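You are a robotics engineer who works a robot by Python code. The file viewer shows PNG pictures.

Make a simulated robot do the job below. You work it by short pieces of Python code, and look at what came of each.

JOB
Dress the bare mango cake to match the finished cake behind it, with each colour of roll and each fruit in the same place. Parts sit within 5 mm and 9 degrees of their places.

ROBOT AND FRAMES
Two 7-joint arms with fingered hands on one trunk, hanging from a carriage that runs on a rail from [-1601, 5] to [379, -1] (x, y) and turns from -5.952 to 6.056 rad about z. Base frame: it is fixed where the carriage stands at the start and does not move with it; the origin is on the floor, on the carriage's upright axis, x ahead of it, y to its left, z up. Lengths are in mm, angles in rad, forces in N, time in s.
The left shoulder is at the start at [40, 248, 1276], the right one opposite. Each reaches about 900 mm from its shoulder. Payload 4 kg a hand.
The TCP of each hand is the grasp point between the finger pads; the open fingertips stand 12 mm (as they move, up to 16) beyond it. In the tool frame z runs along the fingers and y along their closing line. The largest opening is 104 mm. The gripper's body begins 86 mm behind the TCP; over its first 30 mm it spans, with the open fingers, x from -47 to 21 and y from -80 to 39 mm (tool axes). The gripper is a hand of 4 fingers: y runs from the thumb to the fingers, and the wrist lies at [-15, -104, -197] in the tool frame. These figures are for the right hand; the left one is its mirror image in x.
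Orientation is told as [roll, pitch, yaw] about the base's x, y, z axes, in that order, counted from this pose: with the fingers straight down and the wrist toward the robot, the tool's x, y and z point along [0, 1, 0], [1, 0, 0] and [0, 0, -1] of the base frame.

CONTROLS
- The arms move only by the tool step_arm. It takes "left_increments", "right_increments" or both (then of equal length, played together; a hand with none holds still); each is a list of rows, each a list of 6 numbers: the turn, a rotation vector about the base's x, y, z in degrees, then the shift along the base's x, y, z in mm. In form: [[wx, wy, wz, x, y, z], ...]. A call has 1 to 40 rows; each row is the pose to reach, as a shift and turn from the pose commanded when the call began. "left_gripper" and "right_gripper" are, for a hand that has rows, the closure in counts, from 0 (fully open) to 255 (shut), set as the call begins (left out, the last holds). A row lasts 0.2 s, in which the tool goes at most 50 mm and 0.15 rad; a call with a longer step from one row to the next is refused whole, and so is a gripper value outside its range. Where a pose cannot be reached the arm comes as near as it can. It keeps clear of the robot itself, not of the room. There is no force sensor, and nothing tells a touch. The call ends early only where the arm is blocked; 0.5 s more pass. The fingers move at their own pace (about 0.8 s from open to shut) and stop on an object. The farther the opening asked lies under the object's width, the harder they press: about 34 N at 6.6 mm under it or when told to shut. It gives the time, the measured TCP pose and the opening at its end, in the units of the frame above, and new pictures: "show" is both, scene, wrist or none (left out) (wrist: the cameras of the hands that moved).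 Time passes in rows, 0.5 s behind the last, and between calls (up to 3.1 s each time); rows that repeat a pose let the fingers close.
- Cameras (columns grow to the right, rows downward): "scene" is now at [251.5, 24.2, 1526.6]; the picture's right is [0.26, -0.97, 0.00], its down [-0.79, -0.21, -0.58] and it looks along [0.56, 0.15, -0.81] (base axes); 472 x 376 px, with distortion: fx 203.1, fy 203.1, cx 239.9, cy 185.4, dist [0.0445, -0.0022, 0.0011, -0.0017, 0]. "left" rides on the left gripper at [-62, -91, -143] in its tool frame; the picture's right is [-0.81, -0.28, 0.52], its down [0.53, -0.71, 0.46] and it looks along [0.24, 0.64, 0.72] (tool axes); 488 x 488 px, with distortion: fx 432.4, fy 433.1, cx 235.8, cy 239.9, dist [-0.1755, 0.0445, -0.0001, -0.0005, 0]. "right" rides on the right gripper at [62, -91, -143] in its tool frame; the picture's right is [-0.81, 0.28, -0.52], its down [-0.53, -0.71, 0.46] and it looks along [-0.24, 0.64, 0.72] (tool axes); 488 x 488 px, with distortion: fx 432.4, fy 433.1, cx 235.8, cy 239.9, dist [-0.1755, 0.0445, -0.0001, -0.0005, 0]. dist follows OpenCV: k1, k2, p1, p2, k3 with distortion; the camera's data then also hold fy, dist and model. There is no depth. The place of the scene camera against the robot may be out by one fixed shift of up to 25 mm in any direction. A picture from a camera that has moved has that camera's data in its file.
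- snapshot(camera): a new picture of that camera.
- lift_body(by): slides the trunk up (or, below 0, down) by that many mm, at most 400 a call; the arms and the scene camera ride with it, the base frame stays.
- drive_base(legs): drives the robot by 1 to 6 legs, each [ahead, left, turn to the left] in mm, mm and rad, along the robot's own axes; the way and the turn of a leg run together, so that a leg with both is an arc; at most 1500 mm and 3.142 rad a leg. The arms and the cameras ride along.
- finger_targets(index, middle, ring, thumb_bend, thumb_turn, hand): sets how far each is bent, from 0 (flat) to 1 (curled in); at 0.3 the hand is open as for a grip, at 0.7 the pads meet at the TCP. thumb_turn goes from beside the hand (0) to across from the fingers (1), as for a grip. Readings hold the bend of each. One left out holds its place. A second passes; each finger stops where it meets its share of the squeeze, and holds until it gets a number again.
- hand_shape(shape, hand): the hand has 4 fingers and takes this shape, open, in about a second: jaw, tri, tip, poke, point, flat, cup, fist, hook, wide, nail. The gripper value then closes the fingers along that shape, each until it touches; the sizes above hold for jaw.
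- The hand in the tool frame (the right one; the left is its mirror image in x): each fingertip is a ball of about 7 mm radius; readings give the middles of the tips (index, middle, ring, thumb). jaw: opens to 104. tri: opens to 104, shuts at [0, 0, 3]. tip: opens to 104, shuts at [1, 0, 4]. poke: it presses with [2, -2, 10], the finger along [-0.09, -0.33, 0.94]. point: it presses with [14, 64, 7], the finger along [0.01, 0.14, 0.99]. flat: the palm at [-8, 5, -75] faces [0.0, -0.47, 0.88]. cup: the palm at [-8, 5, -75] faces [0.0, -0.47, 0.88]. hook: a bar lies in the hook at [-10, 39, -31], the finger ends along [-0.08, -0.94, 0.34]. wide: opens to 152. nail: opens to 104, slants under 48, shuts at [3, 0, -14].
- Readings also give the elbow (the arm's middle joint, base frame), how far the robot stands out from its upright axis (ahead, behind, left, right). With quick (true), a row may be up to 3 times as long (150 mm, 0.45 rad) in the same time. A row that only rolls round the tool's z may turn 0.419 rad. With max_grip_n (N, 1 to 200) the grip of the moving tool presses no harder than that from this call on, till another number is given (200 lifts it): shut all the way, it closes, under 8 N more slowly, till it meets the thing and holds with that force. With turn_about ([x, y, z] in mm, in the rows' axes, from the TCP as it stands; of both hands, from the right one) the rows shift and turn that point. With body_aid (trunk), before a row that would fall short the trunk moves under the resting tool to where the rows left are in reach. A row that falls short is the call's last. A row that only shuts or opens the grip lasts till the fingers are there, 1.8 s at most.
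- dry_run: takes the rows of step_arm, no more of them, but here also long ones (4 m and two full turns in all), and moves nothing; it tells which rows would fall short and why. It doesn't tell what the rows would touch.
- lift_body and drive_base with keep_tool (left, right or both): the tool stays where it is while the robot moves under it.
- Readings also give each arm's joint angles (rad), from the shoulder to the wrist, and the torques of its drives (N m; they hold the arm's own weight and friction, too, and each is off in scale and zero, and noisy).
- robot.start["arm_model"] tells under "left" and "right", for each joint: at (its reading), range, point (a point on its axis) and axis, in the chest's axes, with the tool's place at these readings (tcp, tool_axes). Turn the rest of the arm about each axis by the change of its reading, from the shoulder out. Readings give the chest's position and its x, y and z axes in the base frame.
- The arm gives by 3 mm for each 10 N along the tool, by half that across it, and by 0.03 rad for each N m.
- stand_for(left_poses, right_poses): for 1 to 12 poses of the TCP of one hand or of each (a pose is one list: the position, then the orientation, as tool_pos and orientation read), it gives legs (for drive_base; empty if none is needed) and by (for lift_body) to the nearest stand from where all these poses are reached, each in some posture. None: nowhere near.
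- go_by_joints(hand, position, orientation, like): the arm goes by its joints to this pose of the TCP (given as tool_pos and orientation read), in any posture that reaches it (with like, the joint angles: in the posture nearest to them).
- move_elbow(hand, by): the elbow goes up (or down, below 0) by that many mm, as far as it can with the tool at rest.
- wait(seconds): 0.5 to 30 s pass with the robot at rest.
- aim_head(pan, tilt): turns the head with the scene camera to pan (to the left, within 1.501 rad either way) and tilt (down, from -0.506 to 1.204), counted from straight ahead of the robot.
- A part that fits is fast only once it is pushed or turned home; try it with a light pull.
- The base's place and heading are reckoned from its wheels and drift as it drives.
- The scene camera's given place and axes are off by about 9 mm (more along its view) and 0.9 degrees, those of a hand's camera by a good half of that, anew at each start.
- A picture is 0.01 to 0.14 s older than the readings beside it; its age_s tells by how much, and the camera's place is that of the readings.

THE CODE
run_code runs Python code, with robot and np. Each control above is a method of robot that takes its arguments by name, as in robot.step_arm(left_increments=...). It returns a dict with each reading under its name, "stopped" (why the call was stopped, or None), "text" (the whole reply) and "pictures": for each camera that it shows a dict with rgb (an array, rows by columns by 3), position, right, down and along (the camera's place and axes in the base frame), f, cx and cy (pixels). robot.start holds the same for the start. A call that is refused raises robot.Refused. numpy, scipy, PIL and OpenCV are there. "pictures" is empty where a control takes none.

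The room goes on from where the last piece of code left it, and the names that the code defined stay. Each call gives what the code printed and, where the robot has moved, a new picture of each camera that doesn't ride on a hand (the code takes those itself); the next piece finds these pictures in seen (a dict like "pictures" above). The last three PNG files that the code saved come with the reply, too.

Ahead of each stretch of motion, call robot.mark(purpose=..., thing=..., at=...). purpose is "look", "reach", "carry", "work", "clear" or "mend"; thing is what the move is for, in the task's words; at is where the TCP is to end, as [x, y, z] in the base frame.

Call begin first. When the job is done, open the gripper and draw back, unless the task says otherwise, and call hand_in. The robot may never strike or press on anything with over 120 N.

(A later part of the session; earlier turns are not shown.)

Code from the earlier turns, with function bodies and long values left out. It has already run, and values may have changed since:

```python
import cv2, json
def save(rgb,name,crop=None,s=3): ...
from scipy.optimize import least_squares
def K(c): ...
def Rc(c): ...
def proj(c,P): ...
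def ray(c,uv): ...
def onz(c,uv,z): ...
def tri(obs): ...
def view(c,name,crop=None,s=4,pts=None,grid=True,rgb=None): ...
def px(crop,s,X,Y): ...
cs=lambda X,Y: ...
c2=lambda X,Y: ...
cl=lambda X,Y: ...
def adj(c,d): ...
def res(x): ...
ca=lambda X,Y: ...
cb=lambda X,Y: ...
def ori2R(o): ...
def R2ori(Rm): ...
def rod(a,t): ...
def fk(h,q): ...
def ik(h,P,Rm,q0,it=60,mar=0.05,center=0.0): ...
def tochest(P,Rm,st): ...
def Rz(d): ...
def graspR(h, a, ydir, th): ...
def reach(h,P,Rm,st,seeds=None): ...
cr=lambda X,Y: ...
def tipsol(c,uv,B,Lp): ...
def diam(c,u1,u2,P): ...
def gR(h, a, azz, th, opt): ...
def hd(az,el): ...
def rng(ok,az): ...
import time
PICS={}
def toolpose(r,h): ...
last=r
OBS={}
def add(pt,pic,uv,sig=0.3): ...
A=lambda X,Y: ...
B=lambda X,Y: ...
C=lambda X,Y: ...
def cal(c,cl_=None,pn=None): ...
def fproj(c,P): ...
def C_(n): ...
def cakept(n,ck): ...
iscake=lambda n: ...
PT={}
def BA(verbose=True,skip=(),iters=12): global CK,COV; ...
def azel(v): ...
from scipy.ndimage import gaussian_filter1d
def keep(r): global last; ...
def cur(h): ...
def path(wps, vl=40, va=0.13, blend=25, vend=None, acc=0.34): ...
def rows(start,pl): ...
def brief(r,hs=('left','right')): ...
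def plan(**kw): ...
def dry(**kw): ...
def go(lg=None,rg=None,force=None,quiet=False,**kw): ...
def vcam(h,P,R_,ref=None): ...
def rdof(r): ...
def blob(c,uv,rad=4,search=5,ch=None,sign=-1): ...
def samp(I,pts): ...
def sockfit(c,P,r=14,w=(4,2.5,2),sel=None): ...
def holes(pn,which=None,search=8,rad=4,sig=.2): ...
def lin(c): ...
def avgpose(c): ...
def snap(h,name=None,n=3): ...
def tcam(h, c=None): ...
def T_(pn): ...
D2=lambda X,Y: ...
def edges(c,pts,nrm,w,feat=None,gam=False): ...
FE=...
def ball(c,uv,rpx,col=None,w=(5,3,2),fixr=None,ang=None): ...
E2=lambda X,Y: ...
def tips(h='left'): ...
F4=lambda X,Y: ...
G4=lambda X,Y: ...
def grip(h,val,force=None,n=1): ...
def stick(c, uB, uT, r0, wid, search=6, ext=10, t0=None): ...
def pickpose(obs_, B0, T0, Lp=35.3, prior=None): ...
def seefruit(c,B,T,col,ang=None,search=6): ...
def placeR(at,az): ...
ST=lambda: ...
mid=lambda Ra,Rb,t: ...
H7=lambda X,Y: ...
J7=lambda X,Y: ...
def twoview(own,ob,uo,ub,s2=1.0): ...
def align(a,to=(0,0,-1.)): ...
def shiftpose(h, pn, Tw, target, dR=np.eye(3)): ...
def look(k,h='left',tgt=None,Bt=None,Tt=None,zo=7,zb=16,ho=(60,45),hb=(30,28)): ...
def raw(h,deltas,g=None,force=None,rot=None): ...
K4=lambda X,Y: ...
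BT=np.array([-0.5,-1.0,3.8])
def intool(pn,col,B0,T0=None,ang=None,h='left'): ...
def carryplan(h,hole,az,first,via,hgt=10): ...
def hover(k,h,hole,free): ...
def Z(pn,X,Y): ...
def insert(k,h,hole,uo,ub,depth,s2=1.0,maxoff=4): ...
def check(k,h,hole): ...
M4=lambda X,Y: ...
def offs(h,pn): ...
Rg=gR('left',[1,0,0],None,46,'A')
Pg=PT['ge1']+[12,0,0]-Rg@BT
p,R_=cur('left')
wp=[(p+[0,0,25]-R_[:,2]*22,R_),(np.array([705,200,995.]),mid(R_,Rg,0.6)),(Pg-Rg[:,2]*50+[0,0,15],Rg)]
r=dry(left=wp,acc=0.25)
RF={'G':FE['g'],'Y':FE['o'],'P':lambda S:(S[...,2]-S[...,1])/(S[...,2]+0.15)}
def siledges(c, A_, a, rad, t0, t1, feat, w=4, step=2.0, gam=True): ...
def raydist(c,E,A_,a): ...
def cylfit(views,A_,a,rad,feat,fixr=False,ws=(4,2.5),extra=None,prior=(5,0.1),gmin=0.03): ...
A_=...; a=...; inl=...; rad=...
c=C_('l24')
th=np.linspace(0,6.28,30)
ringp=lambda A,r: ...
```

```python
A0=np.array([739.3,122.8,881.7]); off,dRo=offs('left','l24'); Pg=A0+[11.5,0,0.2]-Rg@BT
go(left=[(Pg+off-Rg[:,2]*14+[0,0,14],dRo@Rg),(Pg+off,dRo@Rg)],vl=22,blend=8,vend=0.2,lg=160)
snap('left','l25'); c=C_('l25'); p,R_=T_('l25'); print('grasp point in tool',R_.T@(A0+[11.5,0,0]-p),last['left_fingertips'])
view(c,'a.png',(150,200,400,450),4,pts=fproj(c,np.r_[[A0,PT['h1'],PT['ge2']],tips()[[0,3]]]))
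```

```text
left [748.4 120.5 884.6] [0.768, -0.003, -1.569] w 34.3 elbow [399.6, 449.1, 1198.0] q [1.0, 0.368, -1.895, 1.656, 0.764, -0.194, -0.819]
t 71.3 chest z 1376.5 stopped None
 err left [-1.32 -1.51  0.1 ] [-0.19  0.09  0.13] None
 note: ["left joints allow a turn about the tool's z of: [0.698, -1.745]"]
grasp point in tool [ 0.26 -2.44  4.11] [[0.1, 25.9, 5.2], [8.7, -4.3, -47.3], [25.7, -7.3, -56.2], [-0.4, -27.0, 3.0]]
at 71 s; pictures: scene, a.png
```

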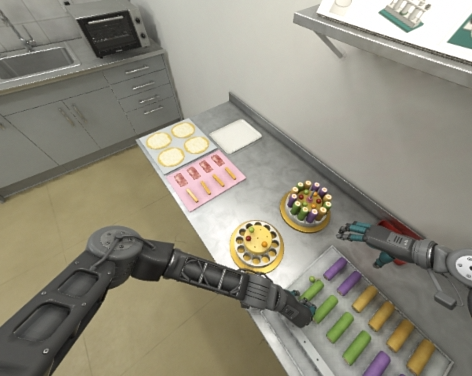

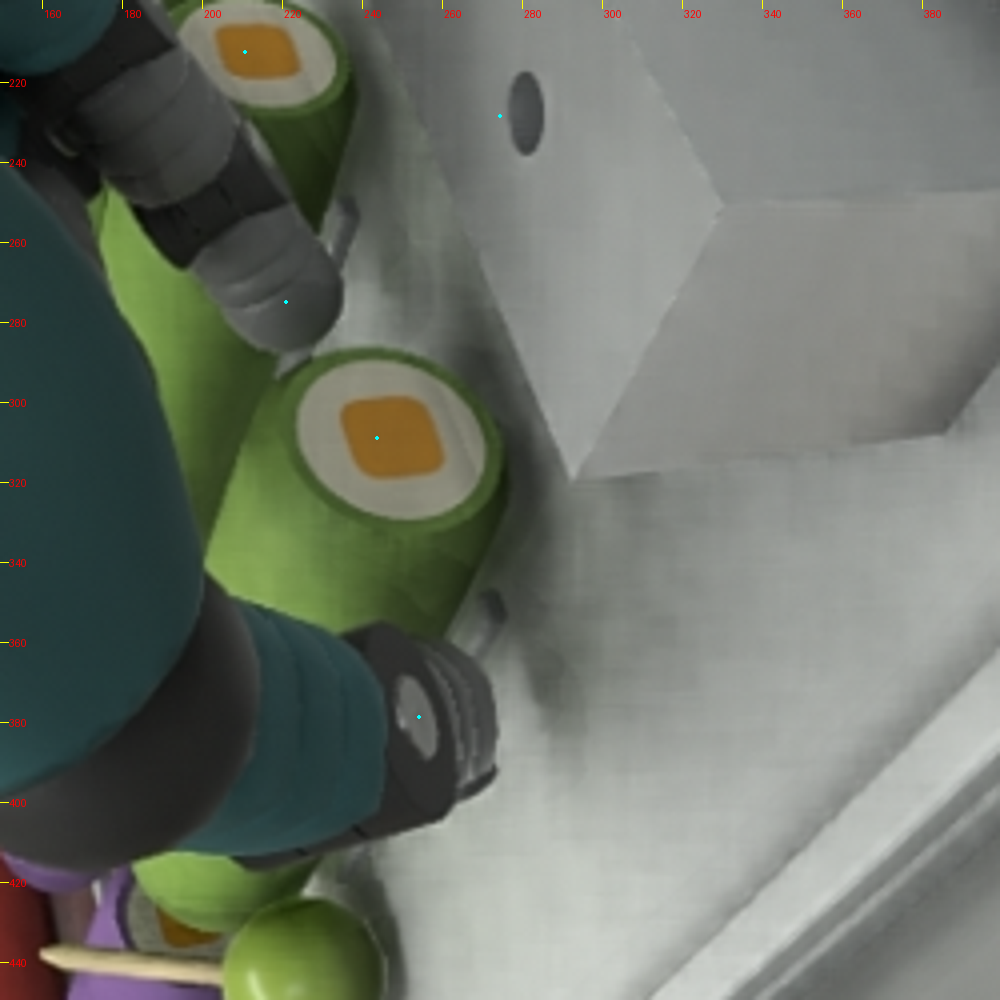

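```python
N4=lambda X,Y:px((150,200),4,X,Y)
add('ge1','l25',N4(392,437),.4); add('ge2','l25',N4(258,51),.4); add('h1','l25',N4(526,113),.4); add('g2t','l25',N4(40,954),.7); BA(1)
p,R_=T_('l25'); A0=PT['ge1'].copy(); print(A0); G=A0+[11.5,0,0]; print(R_.T@(G-p)); dl=G-(p+R_@BT); print(dl)
raw('left',[dl]); grip('left',255,10)
snap('left','l26'); c=C_('l26')
view(c,'a.png',(150,200,400,450),4,pts=fproj(c,np.r_[[A0,PT['h1'],PT['ge2']],tips()[[0,3]]]))
```

```text
left [ 0.91  2.61  2.7   0.24 -0.12 -0.12] sd [0.33 0.27 0.46 0.06 0.05 0.06]
right [ 0.68  2.54 -4.42  0.01 -0.01  0.4 ] sd [0.65 0.67 0.62 0.08 0.09 0.06]
cake [748.8  354.32  32.38 942.25  33.94 904.31  65.97] sd [0.35 0.26 0.07 0.47 0.05 0.5  0.13] chi2 212 dof 565 stand [ 0.24 -0.8  -0.05]
l24 n 17 rms 0.24 pn [-0.14  0.16 -0.05 -0.02 -0.01  0.02] []
l25 n 4 rms 0.23 pn [ 0.29 -0.19  0.84 -0.03 -0.01  0.01] []
[739.38 122.98 881.24]
[-0.86 -2.82  4.93]
[ 0.53  1.82 -1.07]
t 71.8 moved [1.6 2.3 0.6] w 34.3 None
t 73.1 w 19.9 [[-1.3, 16.1, 3.8], [8.6, -4.8, -52.7], [24.6, -7.1, -60.7], [-0.1, -20.0, 1.9]] [749.7, 122.6, 885.1] None
at 73 s; pictures: scene, a.png
```

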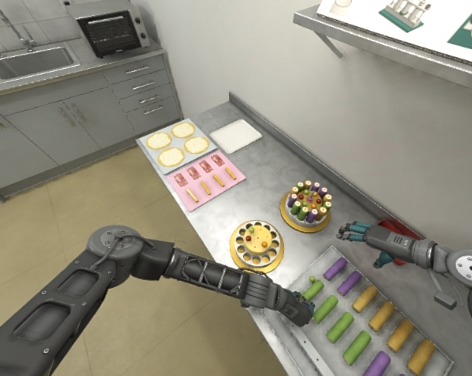

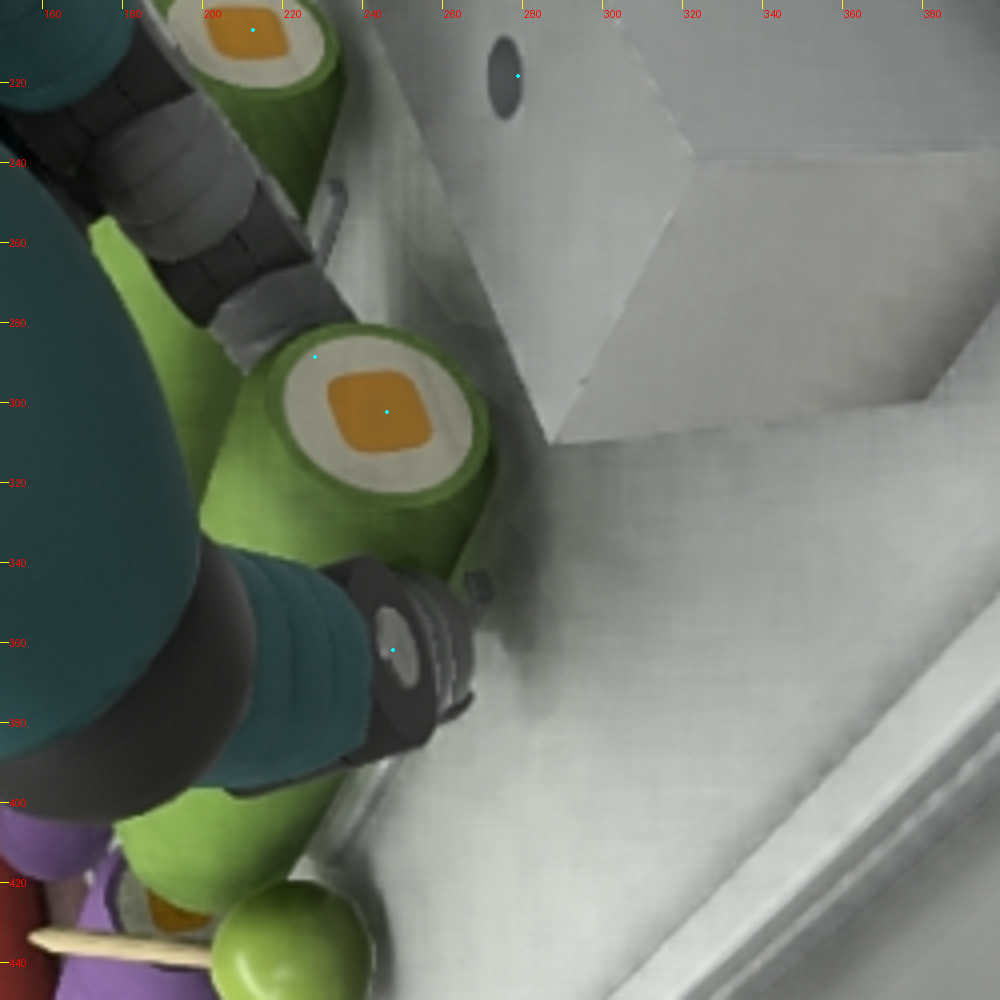

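```python
add('ge2','l26',N4(246,32),.4); add('h1','l26',N4(505,77),.4); add('g2t','l26',N4(28,937),.7); BA(False)
c=C_('l26'); p,R_=T_('l26'); At=R_.T@(onz(c,N4(380,411),881.4)[0]-p); print(At, R_.T@(PT['ge1']-p)); At=R_.T@(PT['ge1']-p); at=R_.T@np.array([1.,0,0])
p,R_=cur('left'); robot.mark(purpose='carry',thing='green roll',at=[729,417,975])
go(left=[(p+[0,0,8],R_),(p+[-14,-5,32],R_),(p+[-20,5,75],R_)],vl=22,blend=6,acc=0.2)
look(27); c=C_('l27'); t=tcam('left')
def rollpts(c,A_,a,rad=12.6,Lr=100):
    e1=np.cross(a,[.3,.5,.81]);e1/=np.linalg.norm(e1);e2=np.cross(a,e1); th=np.linspace(0,6.283,24,endpoint=False); ring=np.outer(np.cos(th),e1)+np.outer(np.sin(th),e2)
    return fproj(c,np.r_[[A_],A_+ring*(rad-1.5),A_+a*(Lr-1.5)+ring*rad])
view(c,'a.png',(140,200,420,488),3.6,pts=rollpts(t,At,at)); print(last['left_fingertips'])
view(PICS['r27'],'b.png',(0,150,200,488),2.6)
```

```text
[-9.61 -0.75 -4.99] [-9.27 -0.7  -4.7 ]
left [729.5 128.6 958.3] [0.764, -0.002, -1.568] w 19.1 elbow [375.8, 479.5, 1227.4] q [1.077, 0.496, -1.833, 1.909, 0.768, -0.333, -0.768]
t 75.4 chest z 1376.5 stopped None
 err left [-0.2  1.  -1.8] [0.06 0.23 0.06] None
 note: ["left joints allow a turn about the tool's z of: [3.665, -1.745]"]
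[[-1.3, 16.1, 3.8], [8.0, -3.1, -57.8], [24.9, -4.7, -64.7], [-0.1, -20.0, 1.9]]
at 75 s; pictures: scene, a.png, b.png
```

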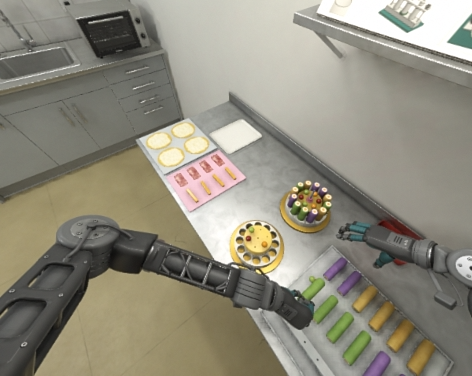

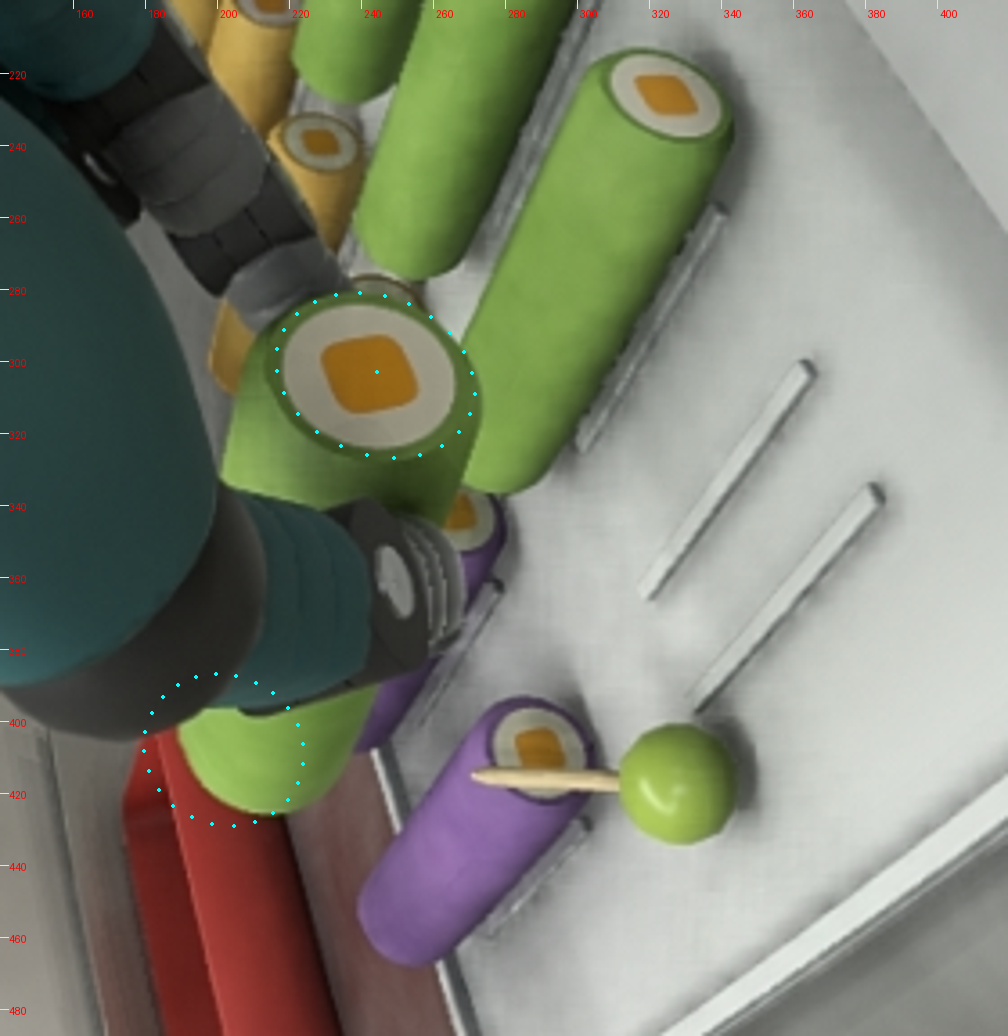

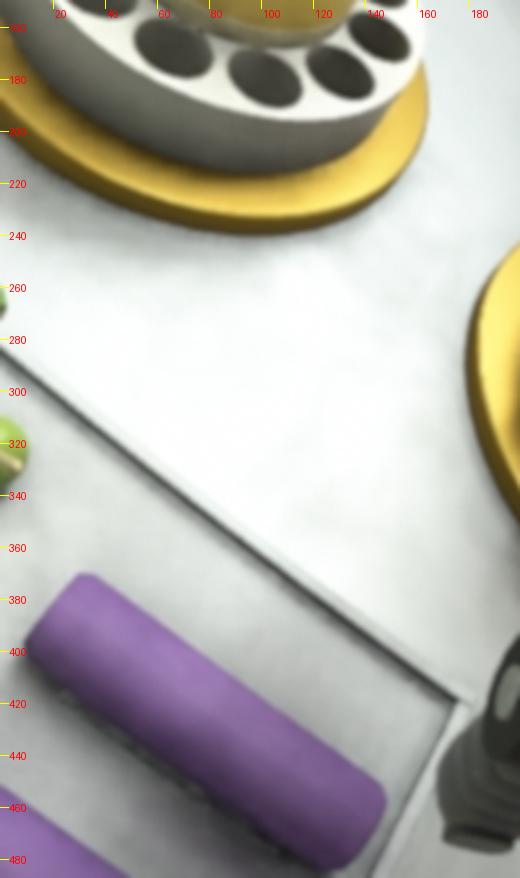

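```python
t=tcam('left',PICS['l27']); t['rgb']=PICS['l27']['rgb']; t['lin']=PICS['l27']['lin']
O3=lambda X,Y:px((140,200),3.6,X,Y)
uA=O3(369,374); G=np.array([-0.7,-1.9,3.3])
def inhand_extra(cam,uA,G,gd=11.5):
    def ex(A,a): 
        v=G-A; return np.r_[(fproj(cam,A)[0]-uA)/0.3,(v-a*(v@a))/0.8,(v@a-gd)/1.0]
    return ex
a1=ray(t,(214,404.5))[0]; sol=[s for s in tipsol(t,(214,404.5),At,98.5)]; print(sol); a1=(sol[-1][2]-At)/98.5
A1,a1,rad,inl=cylfit([(t,84,96),(t,4,22)],At,a1,12.6,RF['G'],fixr=True,extra=inhand_extra(t,uA,G)); print(A1,a1,at,np.degrees(np.arccos(a1@at)),[len(i) for i in inl])
view(t,'a.png',(160,260,300,440),5,pts=np.r_[rollpts(t,A1,a1),inl[0],inl[1]])
At,at=A1,a1; Tt=At+at*100; Bt=At
Rp=placeR(at,262); Pp=PT['s3']+[0,0,14]-Rp@Tt; p,R_=cur('left'); print(Pp,R2ori(Rp))
wp=[(np.array([715,190,1030.]),mid(R_,Rp,0.3)),(np.array([715,330,1085.]),mid(R_,Rp,0.8)),(Pp+[0,0,65],Rp),(Pp,Rp)]
pl=path([cur('left')]+wp,vl=36,acc=0.25)
print(np.array([p_+R__@Tt for p_,R__ in pl]).round()[::2]); r=dry(left=wp,vl=36,acc=0.25)
```

```text
[(np.float64(-105.0), np.float64(-48.0), array([-26.2, -64.6, -77.8]), np.float64(98.5)), (np.float64(1.0), np.float64(48.0), array([56.6, -0.1, 68.5]), np.float64(98.5))]
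[-7.64 -0.83 -6.64] [ 0.65 -0.01  0.76] [0.72 0.   0.69] 5.716942749675399 [7, 7]
[ 730.16  418.55 1008.38] [-0.71 -0.01 -0.15]
[[818. 135. 950.]
 [812. 158. 960.]
 [799. 193. 976.]
 [786. 229. 985.]
 [773. 267. 986.]
 [759. 301. 989.]
 [744. 332. 995.]
 [734. 371. 992.]
 [729. 414. 979.]
 [729. 417. 937.]
 [729. 417. 918.]]
21 rows: every row is in reach
left fingertips at the last pose, as now bent (base frame): [[746.0, 412.0, 1008.0], [733.0, 461.0, 1049.0], [734.0, 479.0, 1043.0], [710.0, 419.0, 1007.0]]
at 75 s; pictures: scene, a.png
```

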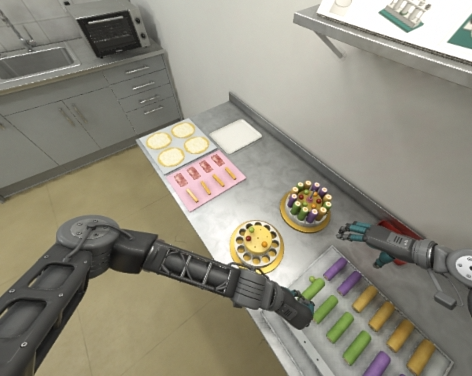

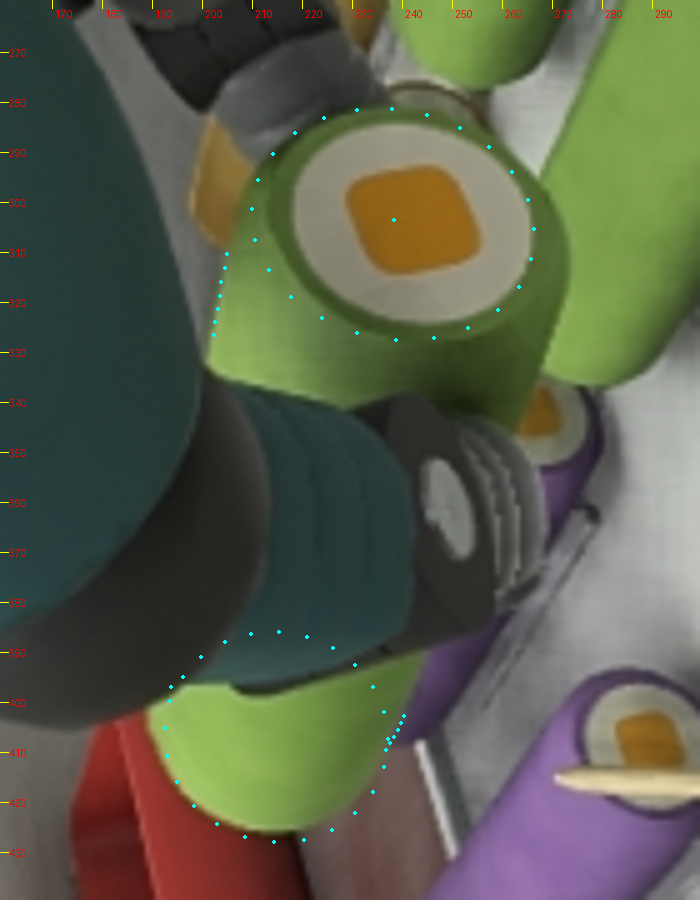

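```python
At=t['position']+ray(t,uA)[0]*np.linalg.norm(At-t['position']); at=(Tt-At)/np.linalg.norm(Tt-At)
Rp=placeR(at,262); Pp=PT['s3']+[0,0,45]-Rp@Tt; p,R_=cur('left')
wp=[(np.array([715,190,1030.]),mid(R_,Rp,0.3)),(np.array([715,330,1088.]),mid(R_,Rp,0.8)),(Pp+[0,0,40],Rp),(Pp,Rp)]
go(left=wp,vl=36,acc=0.25)
look(28); p,R_=T_('l28')
c=C_('l28'); view(c,'a.png',(100,150,488,488),2.7,pts=np.r_[rollpts(c,p+R_@At,R_@at),fproj(c,[PT[n] for n in('c','k0','k3','k5','s0','s1','s2','s3','s4','s5','s6','s7')])])
c=C_('r28'); view(c,'b.png',(40,0,220,170),5.5,pts=rollpts(c,p+R_@At,R_@at))
```

```text
left [ 730.3  419.2 1041.6] [-0.714, -0.004, -0.141] w 19.1 elbow [312.2, 525.5, 1288.3] q [1.208, 0.777, -1.559, 1.353, 2.332, -0.869, -0.443]
t 79.8 chest z 1376.7 stopped None
 err left [-0.38 -0.53  2.25] [ 0.33 -0.16  0.06] None
 note: ["left joints allow a turn about the tool's z of: [1.047, -2.793]"]
at 80 s; pictures: scene, a.png, b.png
```

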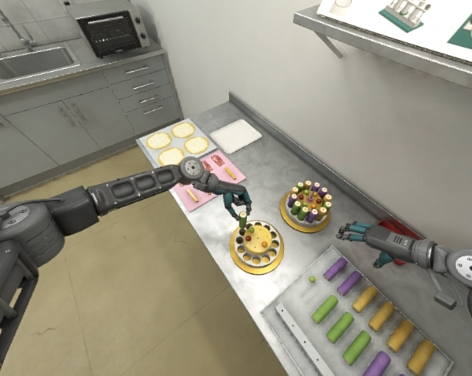

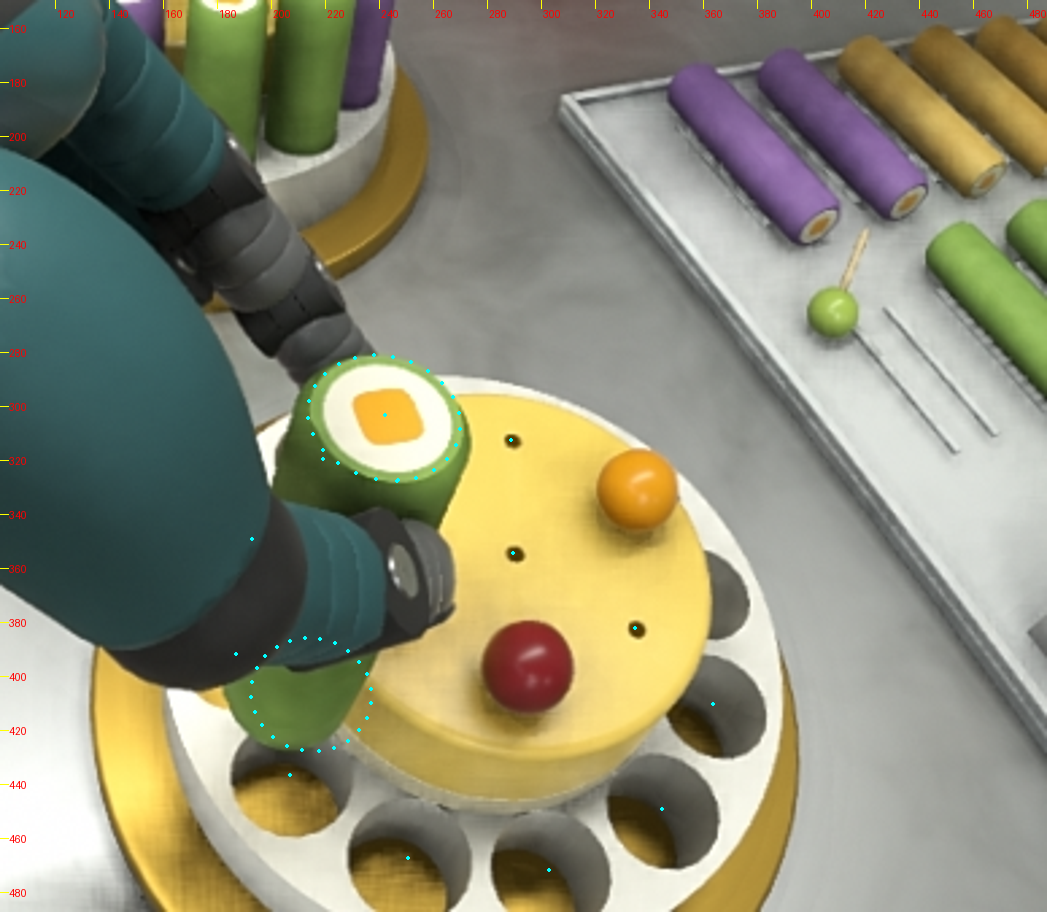

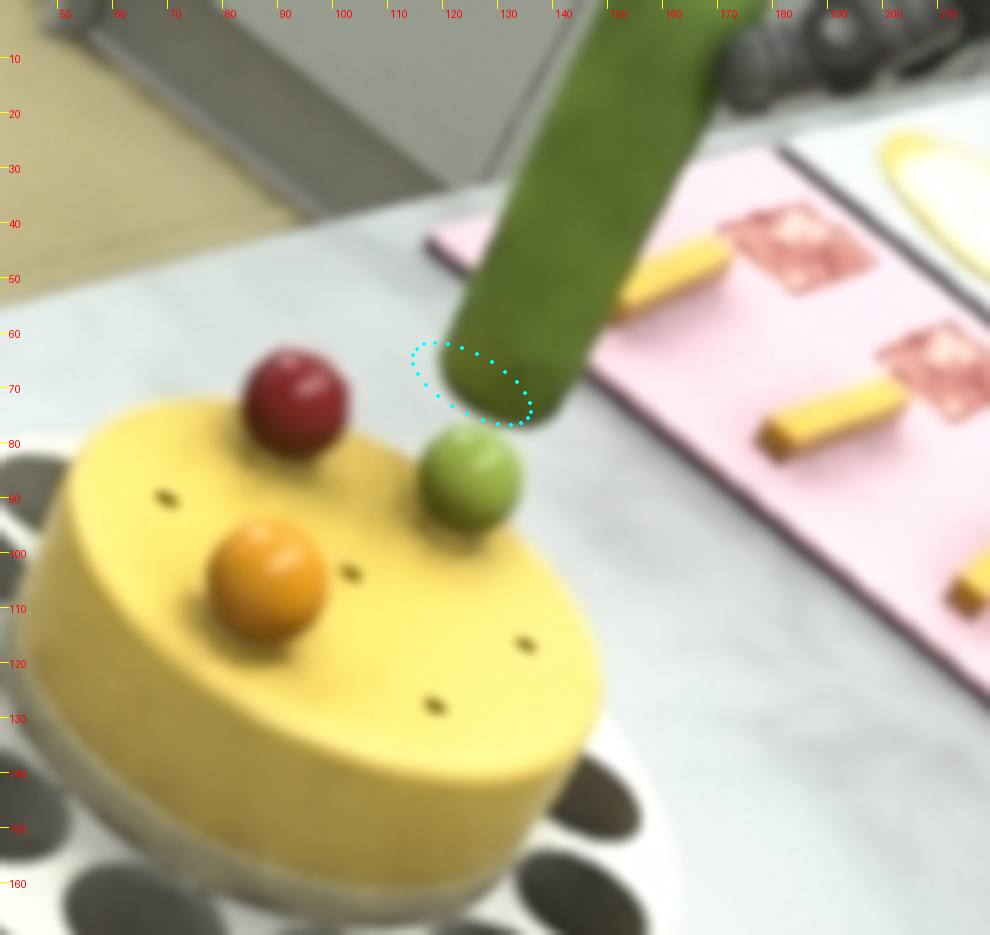

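```python
def nproj(c,P):
    X=(P-c['position'])@np.array([c['right'],c['down'],c['along']]).T; return X[:,:2]/X[:,2:]*c['f']
def und(c,uv): return nproj(c,c['position']+ray(c,uv))
def dis(c,q): return fproj(c,c['position']+np.c_[q/c['f'],np.ones(len(q))]@np.array([c['right'],c['down'],c['along']]))
def bodypts(A_,a,prof,n=72):
    e1=np.cross(a,[.31,.52,.79]);e1/=np.linalg.norm(e1);e2=np.cross(a,e1); th=np.linspace(0,2*np.pi,n,endpoint=False); ring=np.outer(np.cos(th),e1)+np.outer(np.sin(th),e2)
    return np.vstack([A_+a*t+ring*r for t,r in prof])
rollprof=lambda r,Lr:[(0,r-1.9),(1.2,r-0.8),(3.5,r),(Lr-3.5,r),(Lr-1.2,r-0.8),(Lr,r-1.9)]
def hsv(S): return cv2.cvtColor(np.clip(S,0,1).astype(np.float32).reshape(-1,1,3),cv2.COLOR_RGB2HSV).reshape(-1,3)
HUE={'G':(65,110,.33),'Y':(28,50,.4),'P':(255,300,.2),'K':(315,365,.2),'B':(190,230,.25)}
def iscol(S,col):
    H=hsv(S); lo,hi,sm=HUE[col]; h=np.where(H[:,0]<lo-180,H[:,0]+360,H[:,0]); return (h>lo)&(h<hi)&(H[:,1]>sm)&(H[:,2]>0.08)
def hulledges(c,P3,col,w,step=2.0,occl=None):
    q=nproj(c,P3); Hh=cv2.convexHull(q.astype(np.float32)).reshape(-1,2).astype(float); Hh=np.vstack([Hh,Hh[:1]]); s=np.r_[0,np.cumsum(np.hypot(*np.diff(Hh,axis=0).T))]
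    ss=np.arange(0,s[-1],step); f=lambda x:np.c_[np.interp(x%s[-1],s,Hh[:,0]),np.interp(x%s[-1],s,Hh[:,1])]; pq=f(ss); tg=f(ss+1)-f(ss-1); nq=np.c_[tg[:,1],-tg[:,0]]; nq/=np.linalg.norm(nq,axis=1,keepdims=True)
    nq*=np.sign(((pq-q.mean(0))*nq).sum(1))[:,None]; p=dis(c,pq); n=dis(c,pq+nq)-p; n/=np.linalg.norm(n,axis=1,keepdims=True)
    I=np.asarray(c['rgb'],float)/255; t=np.arange(-w-3,w+3.01,0.25); XY=p[:,None]+t[None,:,None]*n[:,None]; S=samp(I,XY); m=iscol(S,col).reshape(len(p),-1)
    G=np.linalg.norm(gaussian_filter1d(samp(lin(c),XY),2.5,axis=1,order=1,mode='nearest'),axis=2)
    G2=np.linalg.norm(gaussian_filter1d(S,2.5,axis=1,order=1,mode='nearest'),axis=2)
    E=[];N=[]
    for i in range(len(p)):
        if p[i].min()<w+3 or p[i].max()>484-w: continue
        tr=[k for k in range(12,len(t)-12) if m[i,k-9:k].all() and not m[i,k]]
        if not tr: continue
        k=min(tr,key=lambda k:abs(t[k])); lo=max(1,k-9); hi=min(len(t)-1,k+6); kk=lo+G[i,lo:hi].argmax()
        if kk in(lo,hi-1) or G2[i,kk]<0.012: continue
        out=S[i,min(len(t)-1,kk+10)]; ho=hsv(out)[0]
        if ho[2]<0.27 or (150<ho[0]<215 and ho[1]>0.25 and col!='B'): continue   # a finger in front
        a_,b_,d_=G[i,kk-1:kk+2]; o=t[kk]+0.25*np.clip(0.5*(a_-d_)/(a_-2*b_+d_-1e-12),-1,1); e=p[i]+o*n[i]
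        if occl is not None and occl(e): continue
        E.append(e);N.append(nq[i])
    return np.array(E).reshape(-1,2),np.array(N).reshape(-1,2)
def bodyfit(cs_,A_,a,col,prof=rollprof,rad=13,Lr=100,free=(0.02,0.02),ws=(8,4,2.5),extra=None,prior=(4,0.12),occl=None):
    A0=np.array(A_,float); a0=np.array(a,float)/np.linalg.norm(a); e1=np.cross(a0,[0.3,0.5,0.81]); e1/=np.linalg.norm(e1); e2=np.cross(a0,e1); x=np.r_[np.zeros(5),rad,Lr]
    def un(x):
        aa=a0+x[3]*e1+x[4]*e2; return A0+x[:3],aa/np.linalg.norm(aa)
    for w in ws:
        P3=bodypts(*un(x),prof(x[5],x[6])); Es=[hulledges(c,P3,col,w,occl=occl[i] if occl else None) for i,c in enumerate(cs_)]; Qs=[und(c,E) if len(E) else E for c,(E,N) in zip(cs_,Es)]
        def er(x):
            P3=bodypts(*un(x),prof(x[5],x[6])); return [((nproj(c,P3)@N.T).max(0)-(N*Q).sum(1)) if len(E) else np.zeros(0) for c,(E,N),Q in zip(cs_,Es,Qs)]
        W=[np.ones(len(E)) for E,N in Es]
        for sc in (w/2,1.0,0.6):
            def f(x):
                r=[e*ww/0.8 for e,ww in zip(er(x),W)]; r.append(np.r_[x[:3]/prior[0],x[3:5]/prior[1],(x[5]-rad)/free[0],(x[6]-Lr)/free[1]])
                if extra: r.append(extra(*un(x)))
                return np.concatenate(r)
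            s=least_squares(f,x,x_scale=[1,1,1,.01,.01,1,1],max_nfev=15); x=s.x; W=[1/np.sqrt(1+(e/sc)**2) for e in er(x)]
    R_=er(x); inl=[E[np.abs(e)<1] for (E,N),e in zip(Es,R_)]
    sd=np.sqrt(np.diag(np.linalg.inv(s.jac.T@s.jac)))
    return un(x)+(x[5],x[6],inl,dict(n=[(len(i),len(e)) for i,e in zip(inl,R_)],rms=[round(float(np.sqrt(np.mean(e[np.abs(e)<1]**2))),2) if len(i) else None for i,e in zip(inl,R_)],sd=sd))
def filling(c,uv,rad):
    I=np.asarray(c['rgb'],float); g=(I[...,0]-I[...,2])/(I[...,0]+10); u,v=uv
    for _ in range(4):
        Y,X=np.mgrid[int(v)-rad-1:int(v)+rad+2,int(u)-rad-1:int(u)+rad+2]; Y=np.clip(Y,0,487);X=np.clip(X,0,487); val=g[Y,X]; top=np.median(g[int(v)-1:int(v)+2,int(u)-1:int(u)+2])
        m=(val>top*0.55).astype(np.uint8); nl,lab=cv2.connectedComponents(m,connectivity=4); m=lab==lab[rad+1,rad+1]; m=cv2.dilate(m.astype(np.uint8),np.ones((3,3)))>0
        w=np.clip((val/top-0.2)/0.65,0,1)*m; u,v=(w*X).sum()/w.sum(),(w*Y).sum()/w.sum()
    return np.array([u,v])
holes('l28',which=['c','k3','k5'],search=4,rad=6,sig=.25); holes('r28',which=['c','k3','k5','k0'],search=3)
c=C_('l28')
for j in(4,5,6):
    u,r_,k,E=sockfit(c,PT['s%d'%j],14.7); print(j,r_,k)
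    if k>45: add('s%d'%j,'l28',u,.4)
Q3=lambda X,Y:px((100,150),2.7,X,Y); add('g2t','l28',Q3(866,229),.6); add('g2','l28',Q3(833,312),.5)
BA(1)
cL,cR=C_('l28'),C_('r28'); p,R_=T_('l28'); uA=filling(cL,(243,303),18); print(uA)
t0=time.time()
A1,a1,rad,Lr,inl,info=bodyfit([cL,cR],p+R_@At,R_@at,'G',free=(1,2),extra=inhand_extra(cL,uA,p+R_@G))
print(time.time()-t0,A1,azel(a1),rad,Lr,info); print('bottom - socket',A1+a1*Lr-PT['s3'],'in tool',R_.T@(A1-p),R_.T@a1)
view(cL,'a.png',(160,260,300,470),5,pts=inl[0]); view(cR,'b.png',(100,0,190,100),8,pts=inl[1])
```

```text
4 14.907609433075152 38
5 14.880721377204555 31
6 14.86780978716086 63
left [ 0.78  2.47  2.56  0.23 -0.11 -0.14] sd [0.29 0.24 0.4  0.05 0.05 0.06]
right [ 0.73  2.3  -4.49  0.02 -0.03  0.38] sd [0.64 0.63 0.58 0.08 0.09 0.06]
cake [748.57 354.15  32.4  942.55  33.91 904.64  65.94] sd [0.29 0.22 0.07 0.36 0.05 0.38 0.12] chi2 217 dof 591 stand [ 0.35 -0.95 -0.05]
l28 n 6 rms 0.24 pn [ 0.33  0.12  0.04 -0.01 -0.03 -0.  ] []
r28 n 4 rms 0.05 pn [-0.09 -0.02  0.09  0.01  0.01  0.01] []
[243.21 303.96]
0.6719129085540771 [ 729.28  415.94 1051.22] [70.6, -86.2, 1.0] 13.394654796617742 98.39791594490703 {'n': [(87, 92), (28, 29)], 'rms': [0.39, 0.18], 'sd': array([0.26, 0.21, 0.43, 0.  , 0.  , 0.08, 0.63])}
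bottom - socket [ 2.61  5.08 48.41] in tool [-8.61 -1.06 -4.78] [0.7  0.01 0.71]
at 80 s; pictures: a.png, b.png
```

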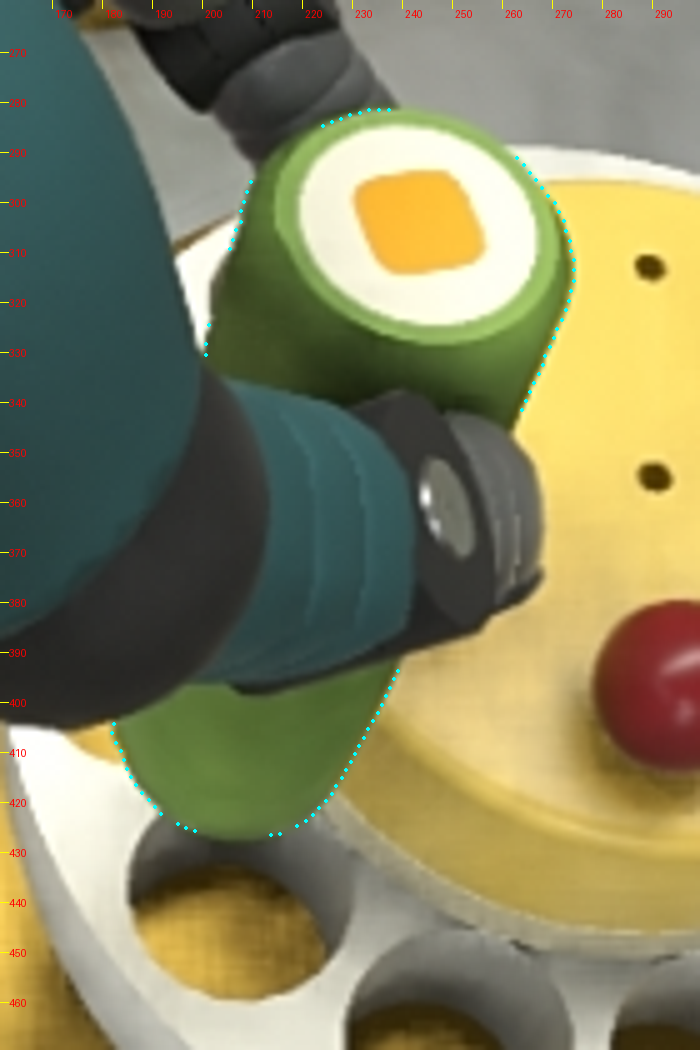

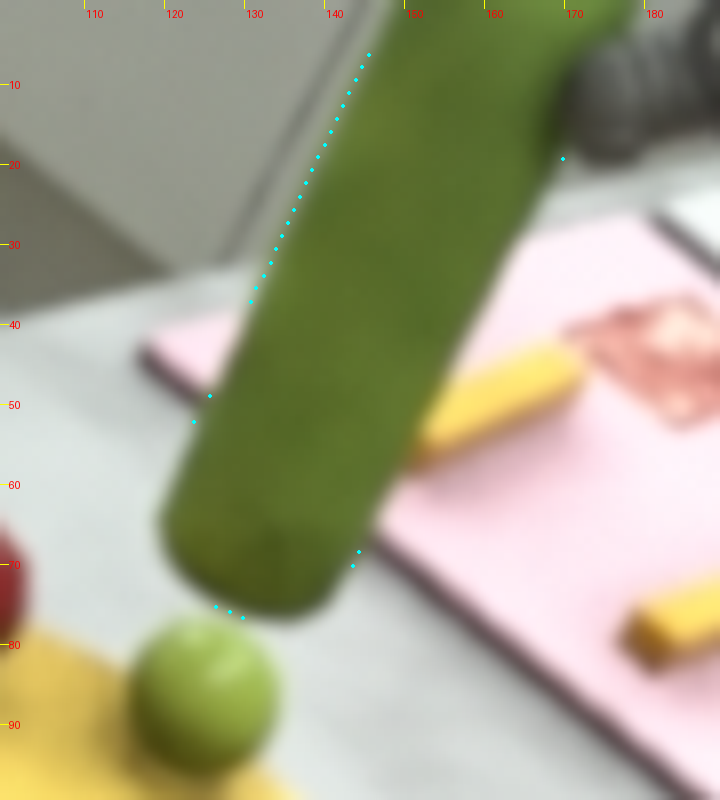

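```python
def hulledges(c,P3,col,w,step=2.0,occl=None):
    q=nproj(c,P3); Hh=cv2.convexHull(q.astype(np.float32)).reshape(-1,2).astype(float); Hh=np.vstack([Hh,Hh[:1]]); s=np.r_[0,np.cumsum(np.hypot(*np.diff(Hh,axis=0).T))]
    ss=np.arange(0,s[-1],step); f=lambda x:np.c_[np.interp(x%s[-1],s,Hh[:,0]),np.interp(x%s[-1],s,Hh[:,1])]; pq=f(ss); tg=f(ss+1)-f(ss-1); nq=np.c_[tg[:,1],-tg[:,0]]; nq/=np.linalg.norm(nq,axis=1,keepdims=True)
    nq*=np.sign(((pq-q.mean(0))*nq).sum(1))[:,None]; p=dis(c,pq); n=dis(c,pq+nq)-p; n/=np.linalg.norm(n,axis=1,keepdims=True)
    I=np.asarray(c['rgb'],float)/255; t=np.arange(-w-4.5,w+4.51,0.25); XY=p[:,None]+t[None,:,None]*n[:,None]; S=samp(I,XY); m=iscol(S,col).reshape(len(p),-1)
    G=np.linalg.norm(gaussian_filter1d(samp(I**1.7,XY),2.5,axis=1,order=1,mode='nearest'),axis=2)
    G2=np.linalg.norm(gaussian_filter1d(S,2.5,axis=1,order=1,mode='nearest'),axis=2)
    E=[];N=[]; ex=10 if c['hand']=='right' else 7
    for i in range(len(p)):
        if p[i].min()<w+3 or p[i].max()>484-w: continue
        tr=[k for k in range(14,len(t)-14) if m[i,k-9:k].all() and not m[i,k]]
        if not tr: continue
        k=min(tr,key=lambda k:abs(t[k])); lo=max(1,k-ex); hi=min(len(t)-1,k+ex); kk=lo+G[i,lo:hi].argmax()
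        if kk in(lo,hi-1) or G2[i,kk]<0.012: continue
        out=S[i,min(len(t)-1,kk+10)]; ho=hsv(out)[0]
        if ho[2]<0.27 or (150<ho[0]<215 and ho[1]>0.25 and col!='B'): continue
        a_,b_,d_=G[i,kk-1:kk+2]; o=t[kk]+0.25*np.clip(0.5*(a_-d_)/(a_-2*b_+d_-1e-12),-1,1); e=p[i]+o*n[i]
        if occl is not None and occl(e): continue
        E.append(e);N.append(nq[i])
    return np.array(E).reshape(-1,2),np.array(N).reshape(-1,2)
A1,a1,rad,Lr,inl,info=bodyfit([cL,cR],A1,a1,'G',free=(1,2),extra=inhand_extra(cL,uA,p+R_@G))
print(A1,azel(a1),rad,Lr,info); Tw=A1+a1*Lr; print('bottom - socket',Tw-PT['s3'])
At=R_.T@(A1-p); at=R_.T@a1; Tt=At+at*Lr; print(At,at)
P1,R1=shiftpose('left','l28',Tw,PT['s3']+[0,0,3],align(a1))
pc,Rc_=cur('left')
go(left=[(P1+[0,0,36],R1),(P1,R1)],vl=18,blend=6,vend=0.2)
look(29); holes('l29',which=['c','k3','k5'],search=4,rad=6,sig=.25); holes('r29',which=['c','k3','k5','k0'],search=3); BA(False)
cL,cR=C_('l29'),C_('r29'); p,R_=T_('l29'); uA=filling(cL,(243,303),18)
A1,a1,rad,Lr,inl,info=bodyfit([cL,cR],p+R_@At,R_@at,'G',rad=rad,Lr=Lr,extra=inhand_extra(cL,uA,p+R_@G)); print(azel(a1),info,'bottom - socket',A1+a1*Lr-PT['s3'])
th=np.linspace(0,6.283,36); circ=lambda P,r:P+r*np.c_[np.cos(th),np.sin(th),0*th]
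view(cL,'a.png',(160,260,300,470),5,pts=np.r_[inl[0],fproj(cL,circ(PT['s3'],14.7))]); view(cR,'b.png',(90,0,190,120),7,pts=inl[1])
```

```text
[ 729.17  416.2  1051.48] [67.7, -86.4, 1.0] 13.451270337936386 98.67628096166291 {'n': [(88, 93), (85, 87)], 'rms': [0.39, 0.25], 'sd': array([0.17, 0.15, 0.28, 0.  , 0.  , 0.06, 0.38])}
bottom - socket [ 2.68  4.86 48.36]
[-8.6  -1.2  -5.13] [0.7  0.01 0.71]
left [730.5 418.  997.2] [-0.776, 0.011, -0.14] w 19.1 elbow [328.6, 515.1, 1258.4] q [1.105, 0.703, -1.517, 1.21, 2.375, -0.915, -0.536]
t 81.5 chest z 1376.8 stopped None
 err left [ 0.75 -1.51  0.95] [-0.07 -0.02  0.07] None
 note: ["left joints allow a turn about the tool's z of: [0.698, -2.618]"]
[75.4, -89.7, 1.0] {'n': [(79, 81), (49, 58)], 'rms': [0.44, 0.3], 'sd': array([0.16, 0.15, 0.25, 0.  , 0.  , 0.02, 0.02])} bottom - socket [-0.64 -1.94  3.32]
at 81 s; pictures: scene, a.png, b.png
```

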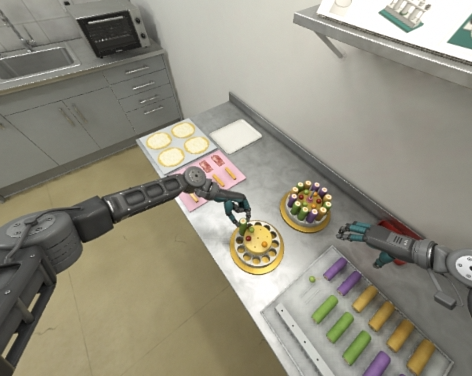

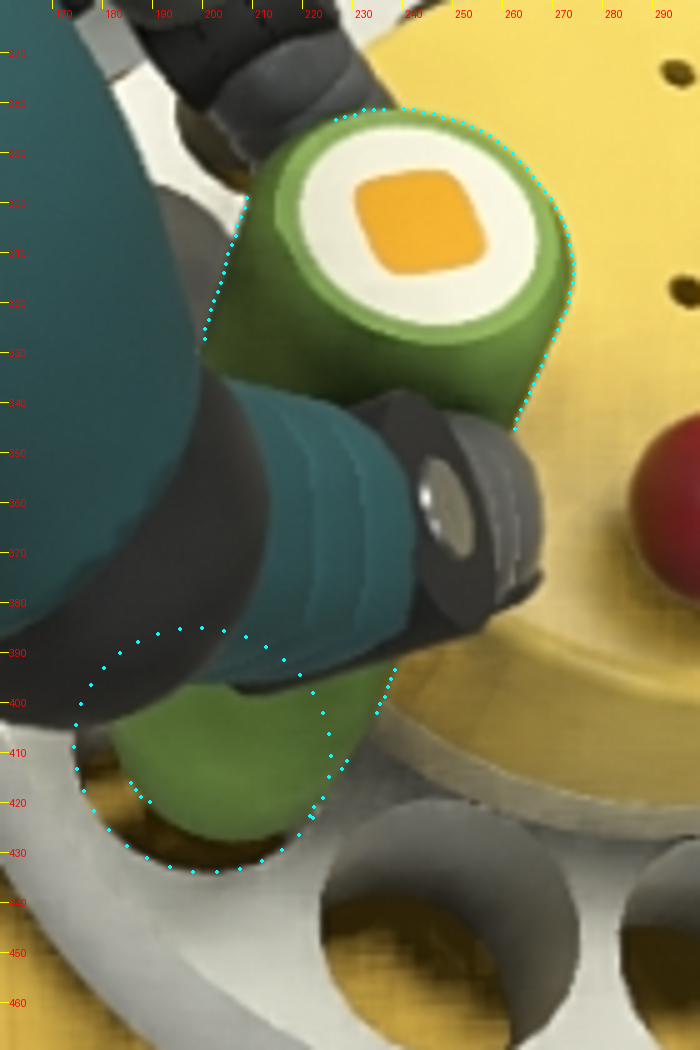

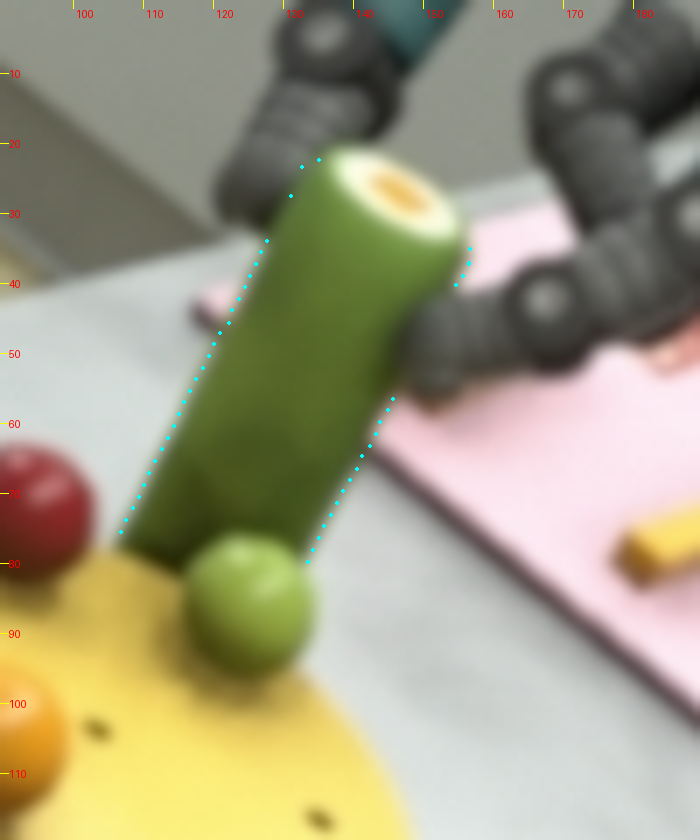

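```python
d=A1+a1*Lr-PT['s3']
raw('left',[[-d[0],-d[1],-z] for z in (0,1.5,4,8,14,21,27,d[2]+27)])
look(30); cL,cR=C_('l30'),C_('r30'); p,R_=T_('l30'); uA=filling(cL,(243,303),18); print(uA,p+R_@Tt-PT['s3'])
view(cL,'a.png',(150,250,320,470),4.5,pts=fproj(cL,circ(PT['s3'],14.7)))
c=C_('l27'); print('rails',onz(c,[O3(698,705),O3(876,492),O3(647,594),O3(807,368)],872)); print(PT['g2'],azel(PT['g2t']-PT['g2']))
```

```text
t 83.4 moved [  0.4   3.5 -31.8] w 19.1 None
[242.89 302.27] [ -0.07   1.24 -27.75]
rails [[818.97 136.6  872.  ]
 [752.44 135.83 872.  ]
 [820.06 113.85 872.  ]
 [752.71 113.3  872.  ]]
[823.82 147.5  878.79] [-44.3, 56.7, 35.8]
at 83 s; pictures: scene, a.png
```

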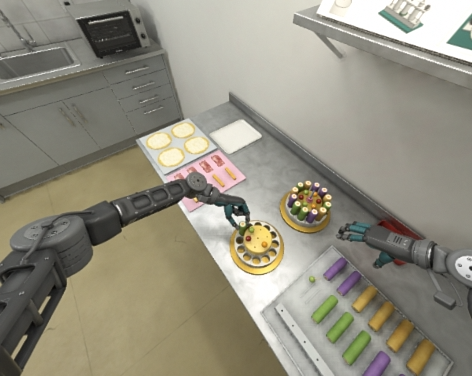

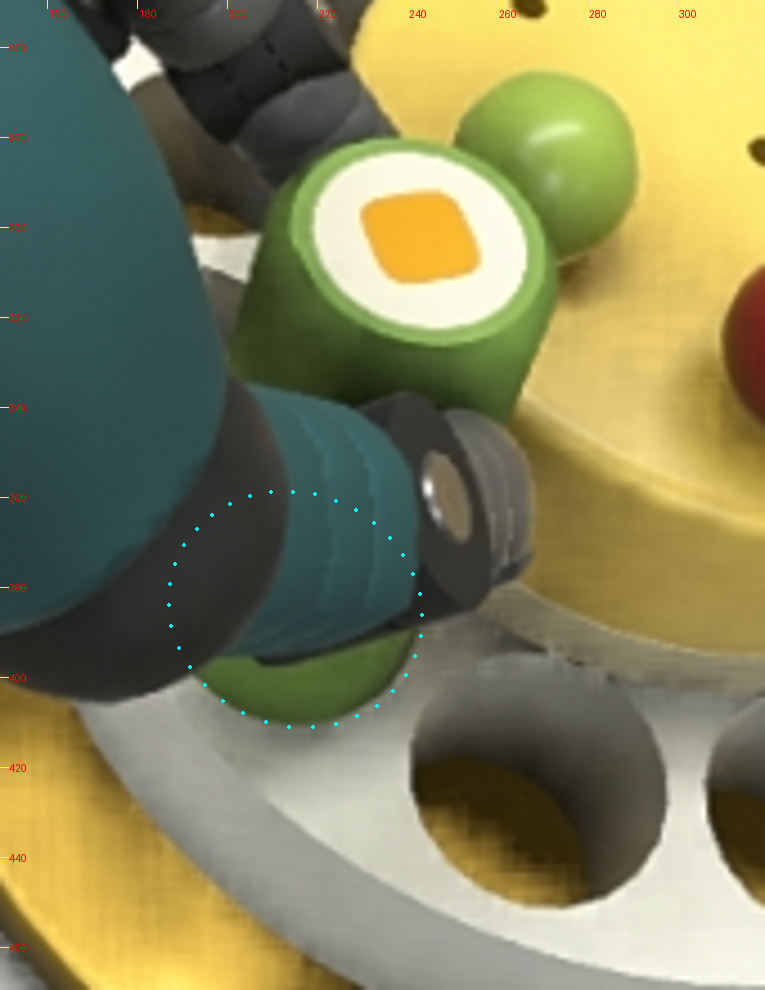

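```python
robot.mark(purpose='clear',thing='green roll',at=[735,435,1015])
grip('left',170)
def Rh(az,el,h='left',opt='B'): return gR(h,hd(az,0),None,-el,opt)
Rg=Rh(-44,-46); Pg=PT['g2']-Rg@BT+[0,0,1.2]; R2=Rh(-44,-115); p,R_=cur('left')
wp=[(p+[0,0,30]-R_[:,2]*15,R_),(np.array([765,290,1020.]),mid(R_,Rg,0.6)),(Pg-Rg[:,2]*35+[0,0,15],Rg)]
r=dry(left=wp+[(Pg,Rg),(Pg,R2)],acc=0.25)
if 'every row' in r['text']:
    robot.mark(purpose='reach',thing='second green fruit',at=[float(v) for v in Pg])
    go(left=wp,acc=0.25)
    look(31)
    c=C_('r31'); view(c,'b.png',(50,10,190,150),6,pts=np.r_[fproj(c,[PT[k]+[0,0,10] for k in('k1','k2','k4')]),fproj(c,[PT['s3']+[0,0,68]])])
    c=C_('l31'); view(c,'a.png',(170,220,440,460),4,pts=fproj(c,[PT[n] for n in('g2','g2t','pe1','pe2')]))
```

```text
t 84.7 w 32.9 [[-0.1, 25.2, 5.2], [7.7, -4.2, -48.1], [25.4, -7.3, -55.9], [-0.9, -25.9, 3.7]] [731.2, 421.6, 965.7] None
24 rows: left hand would fall short: row 22, 23, 24 (row 22: the arm would meet the robot's body; short by 0.0 mm and 0.087 rad; the last pose is in reach with the trunk moved by -100.0 mm; with body_aid the robot looks for a place from which the rows are in reach)
left fingertips at the last pose, as now bent (base frame): [[838.0, 169.0, 877.0], [828.0, 138.0, 929.0], [818.0, 144.0, 943.0], [803.0, 132.0, 879.0]]
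at 85 s; pictures: scene
```

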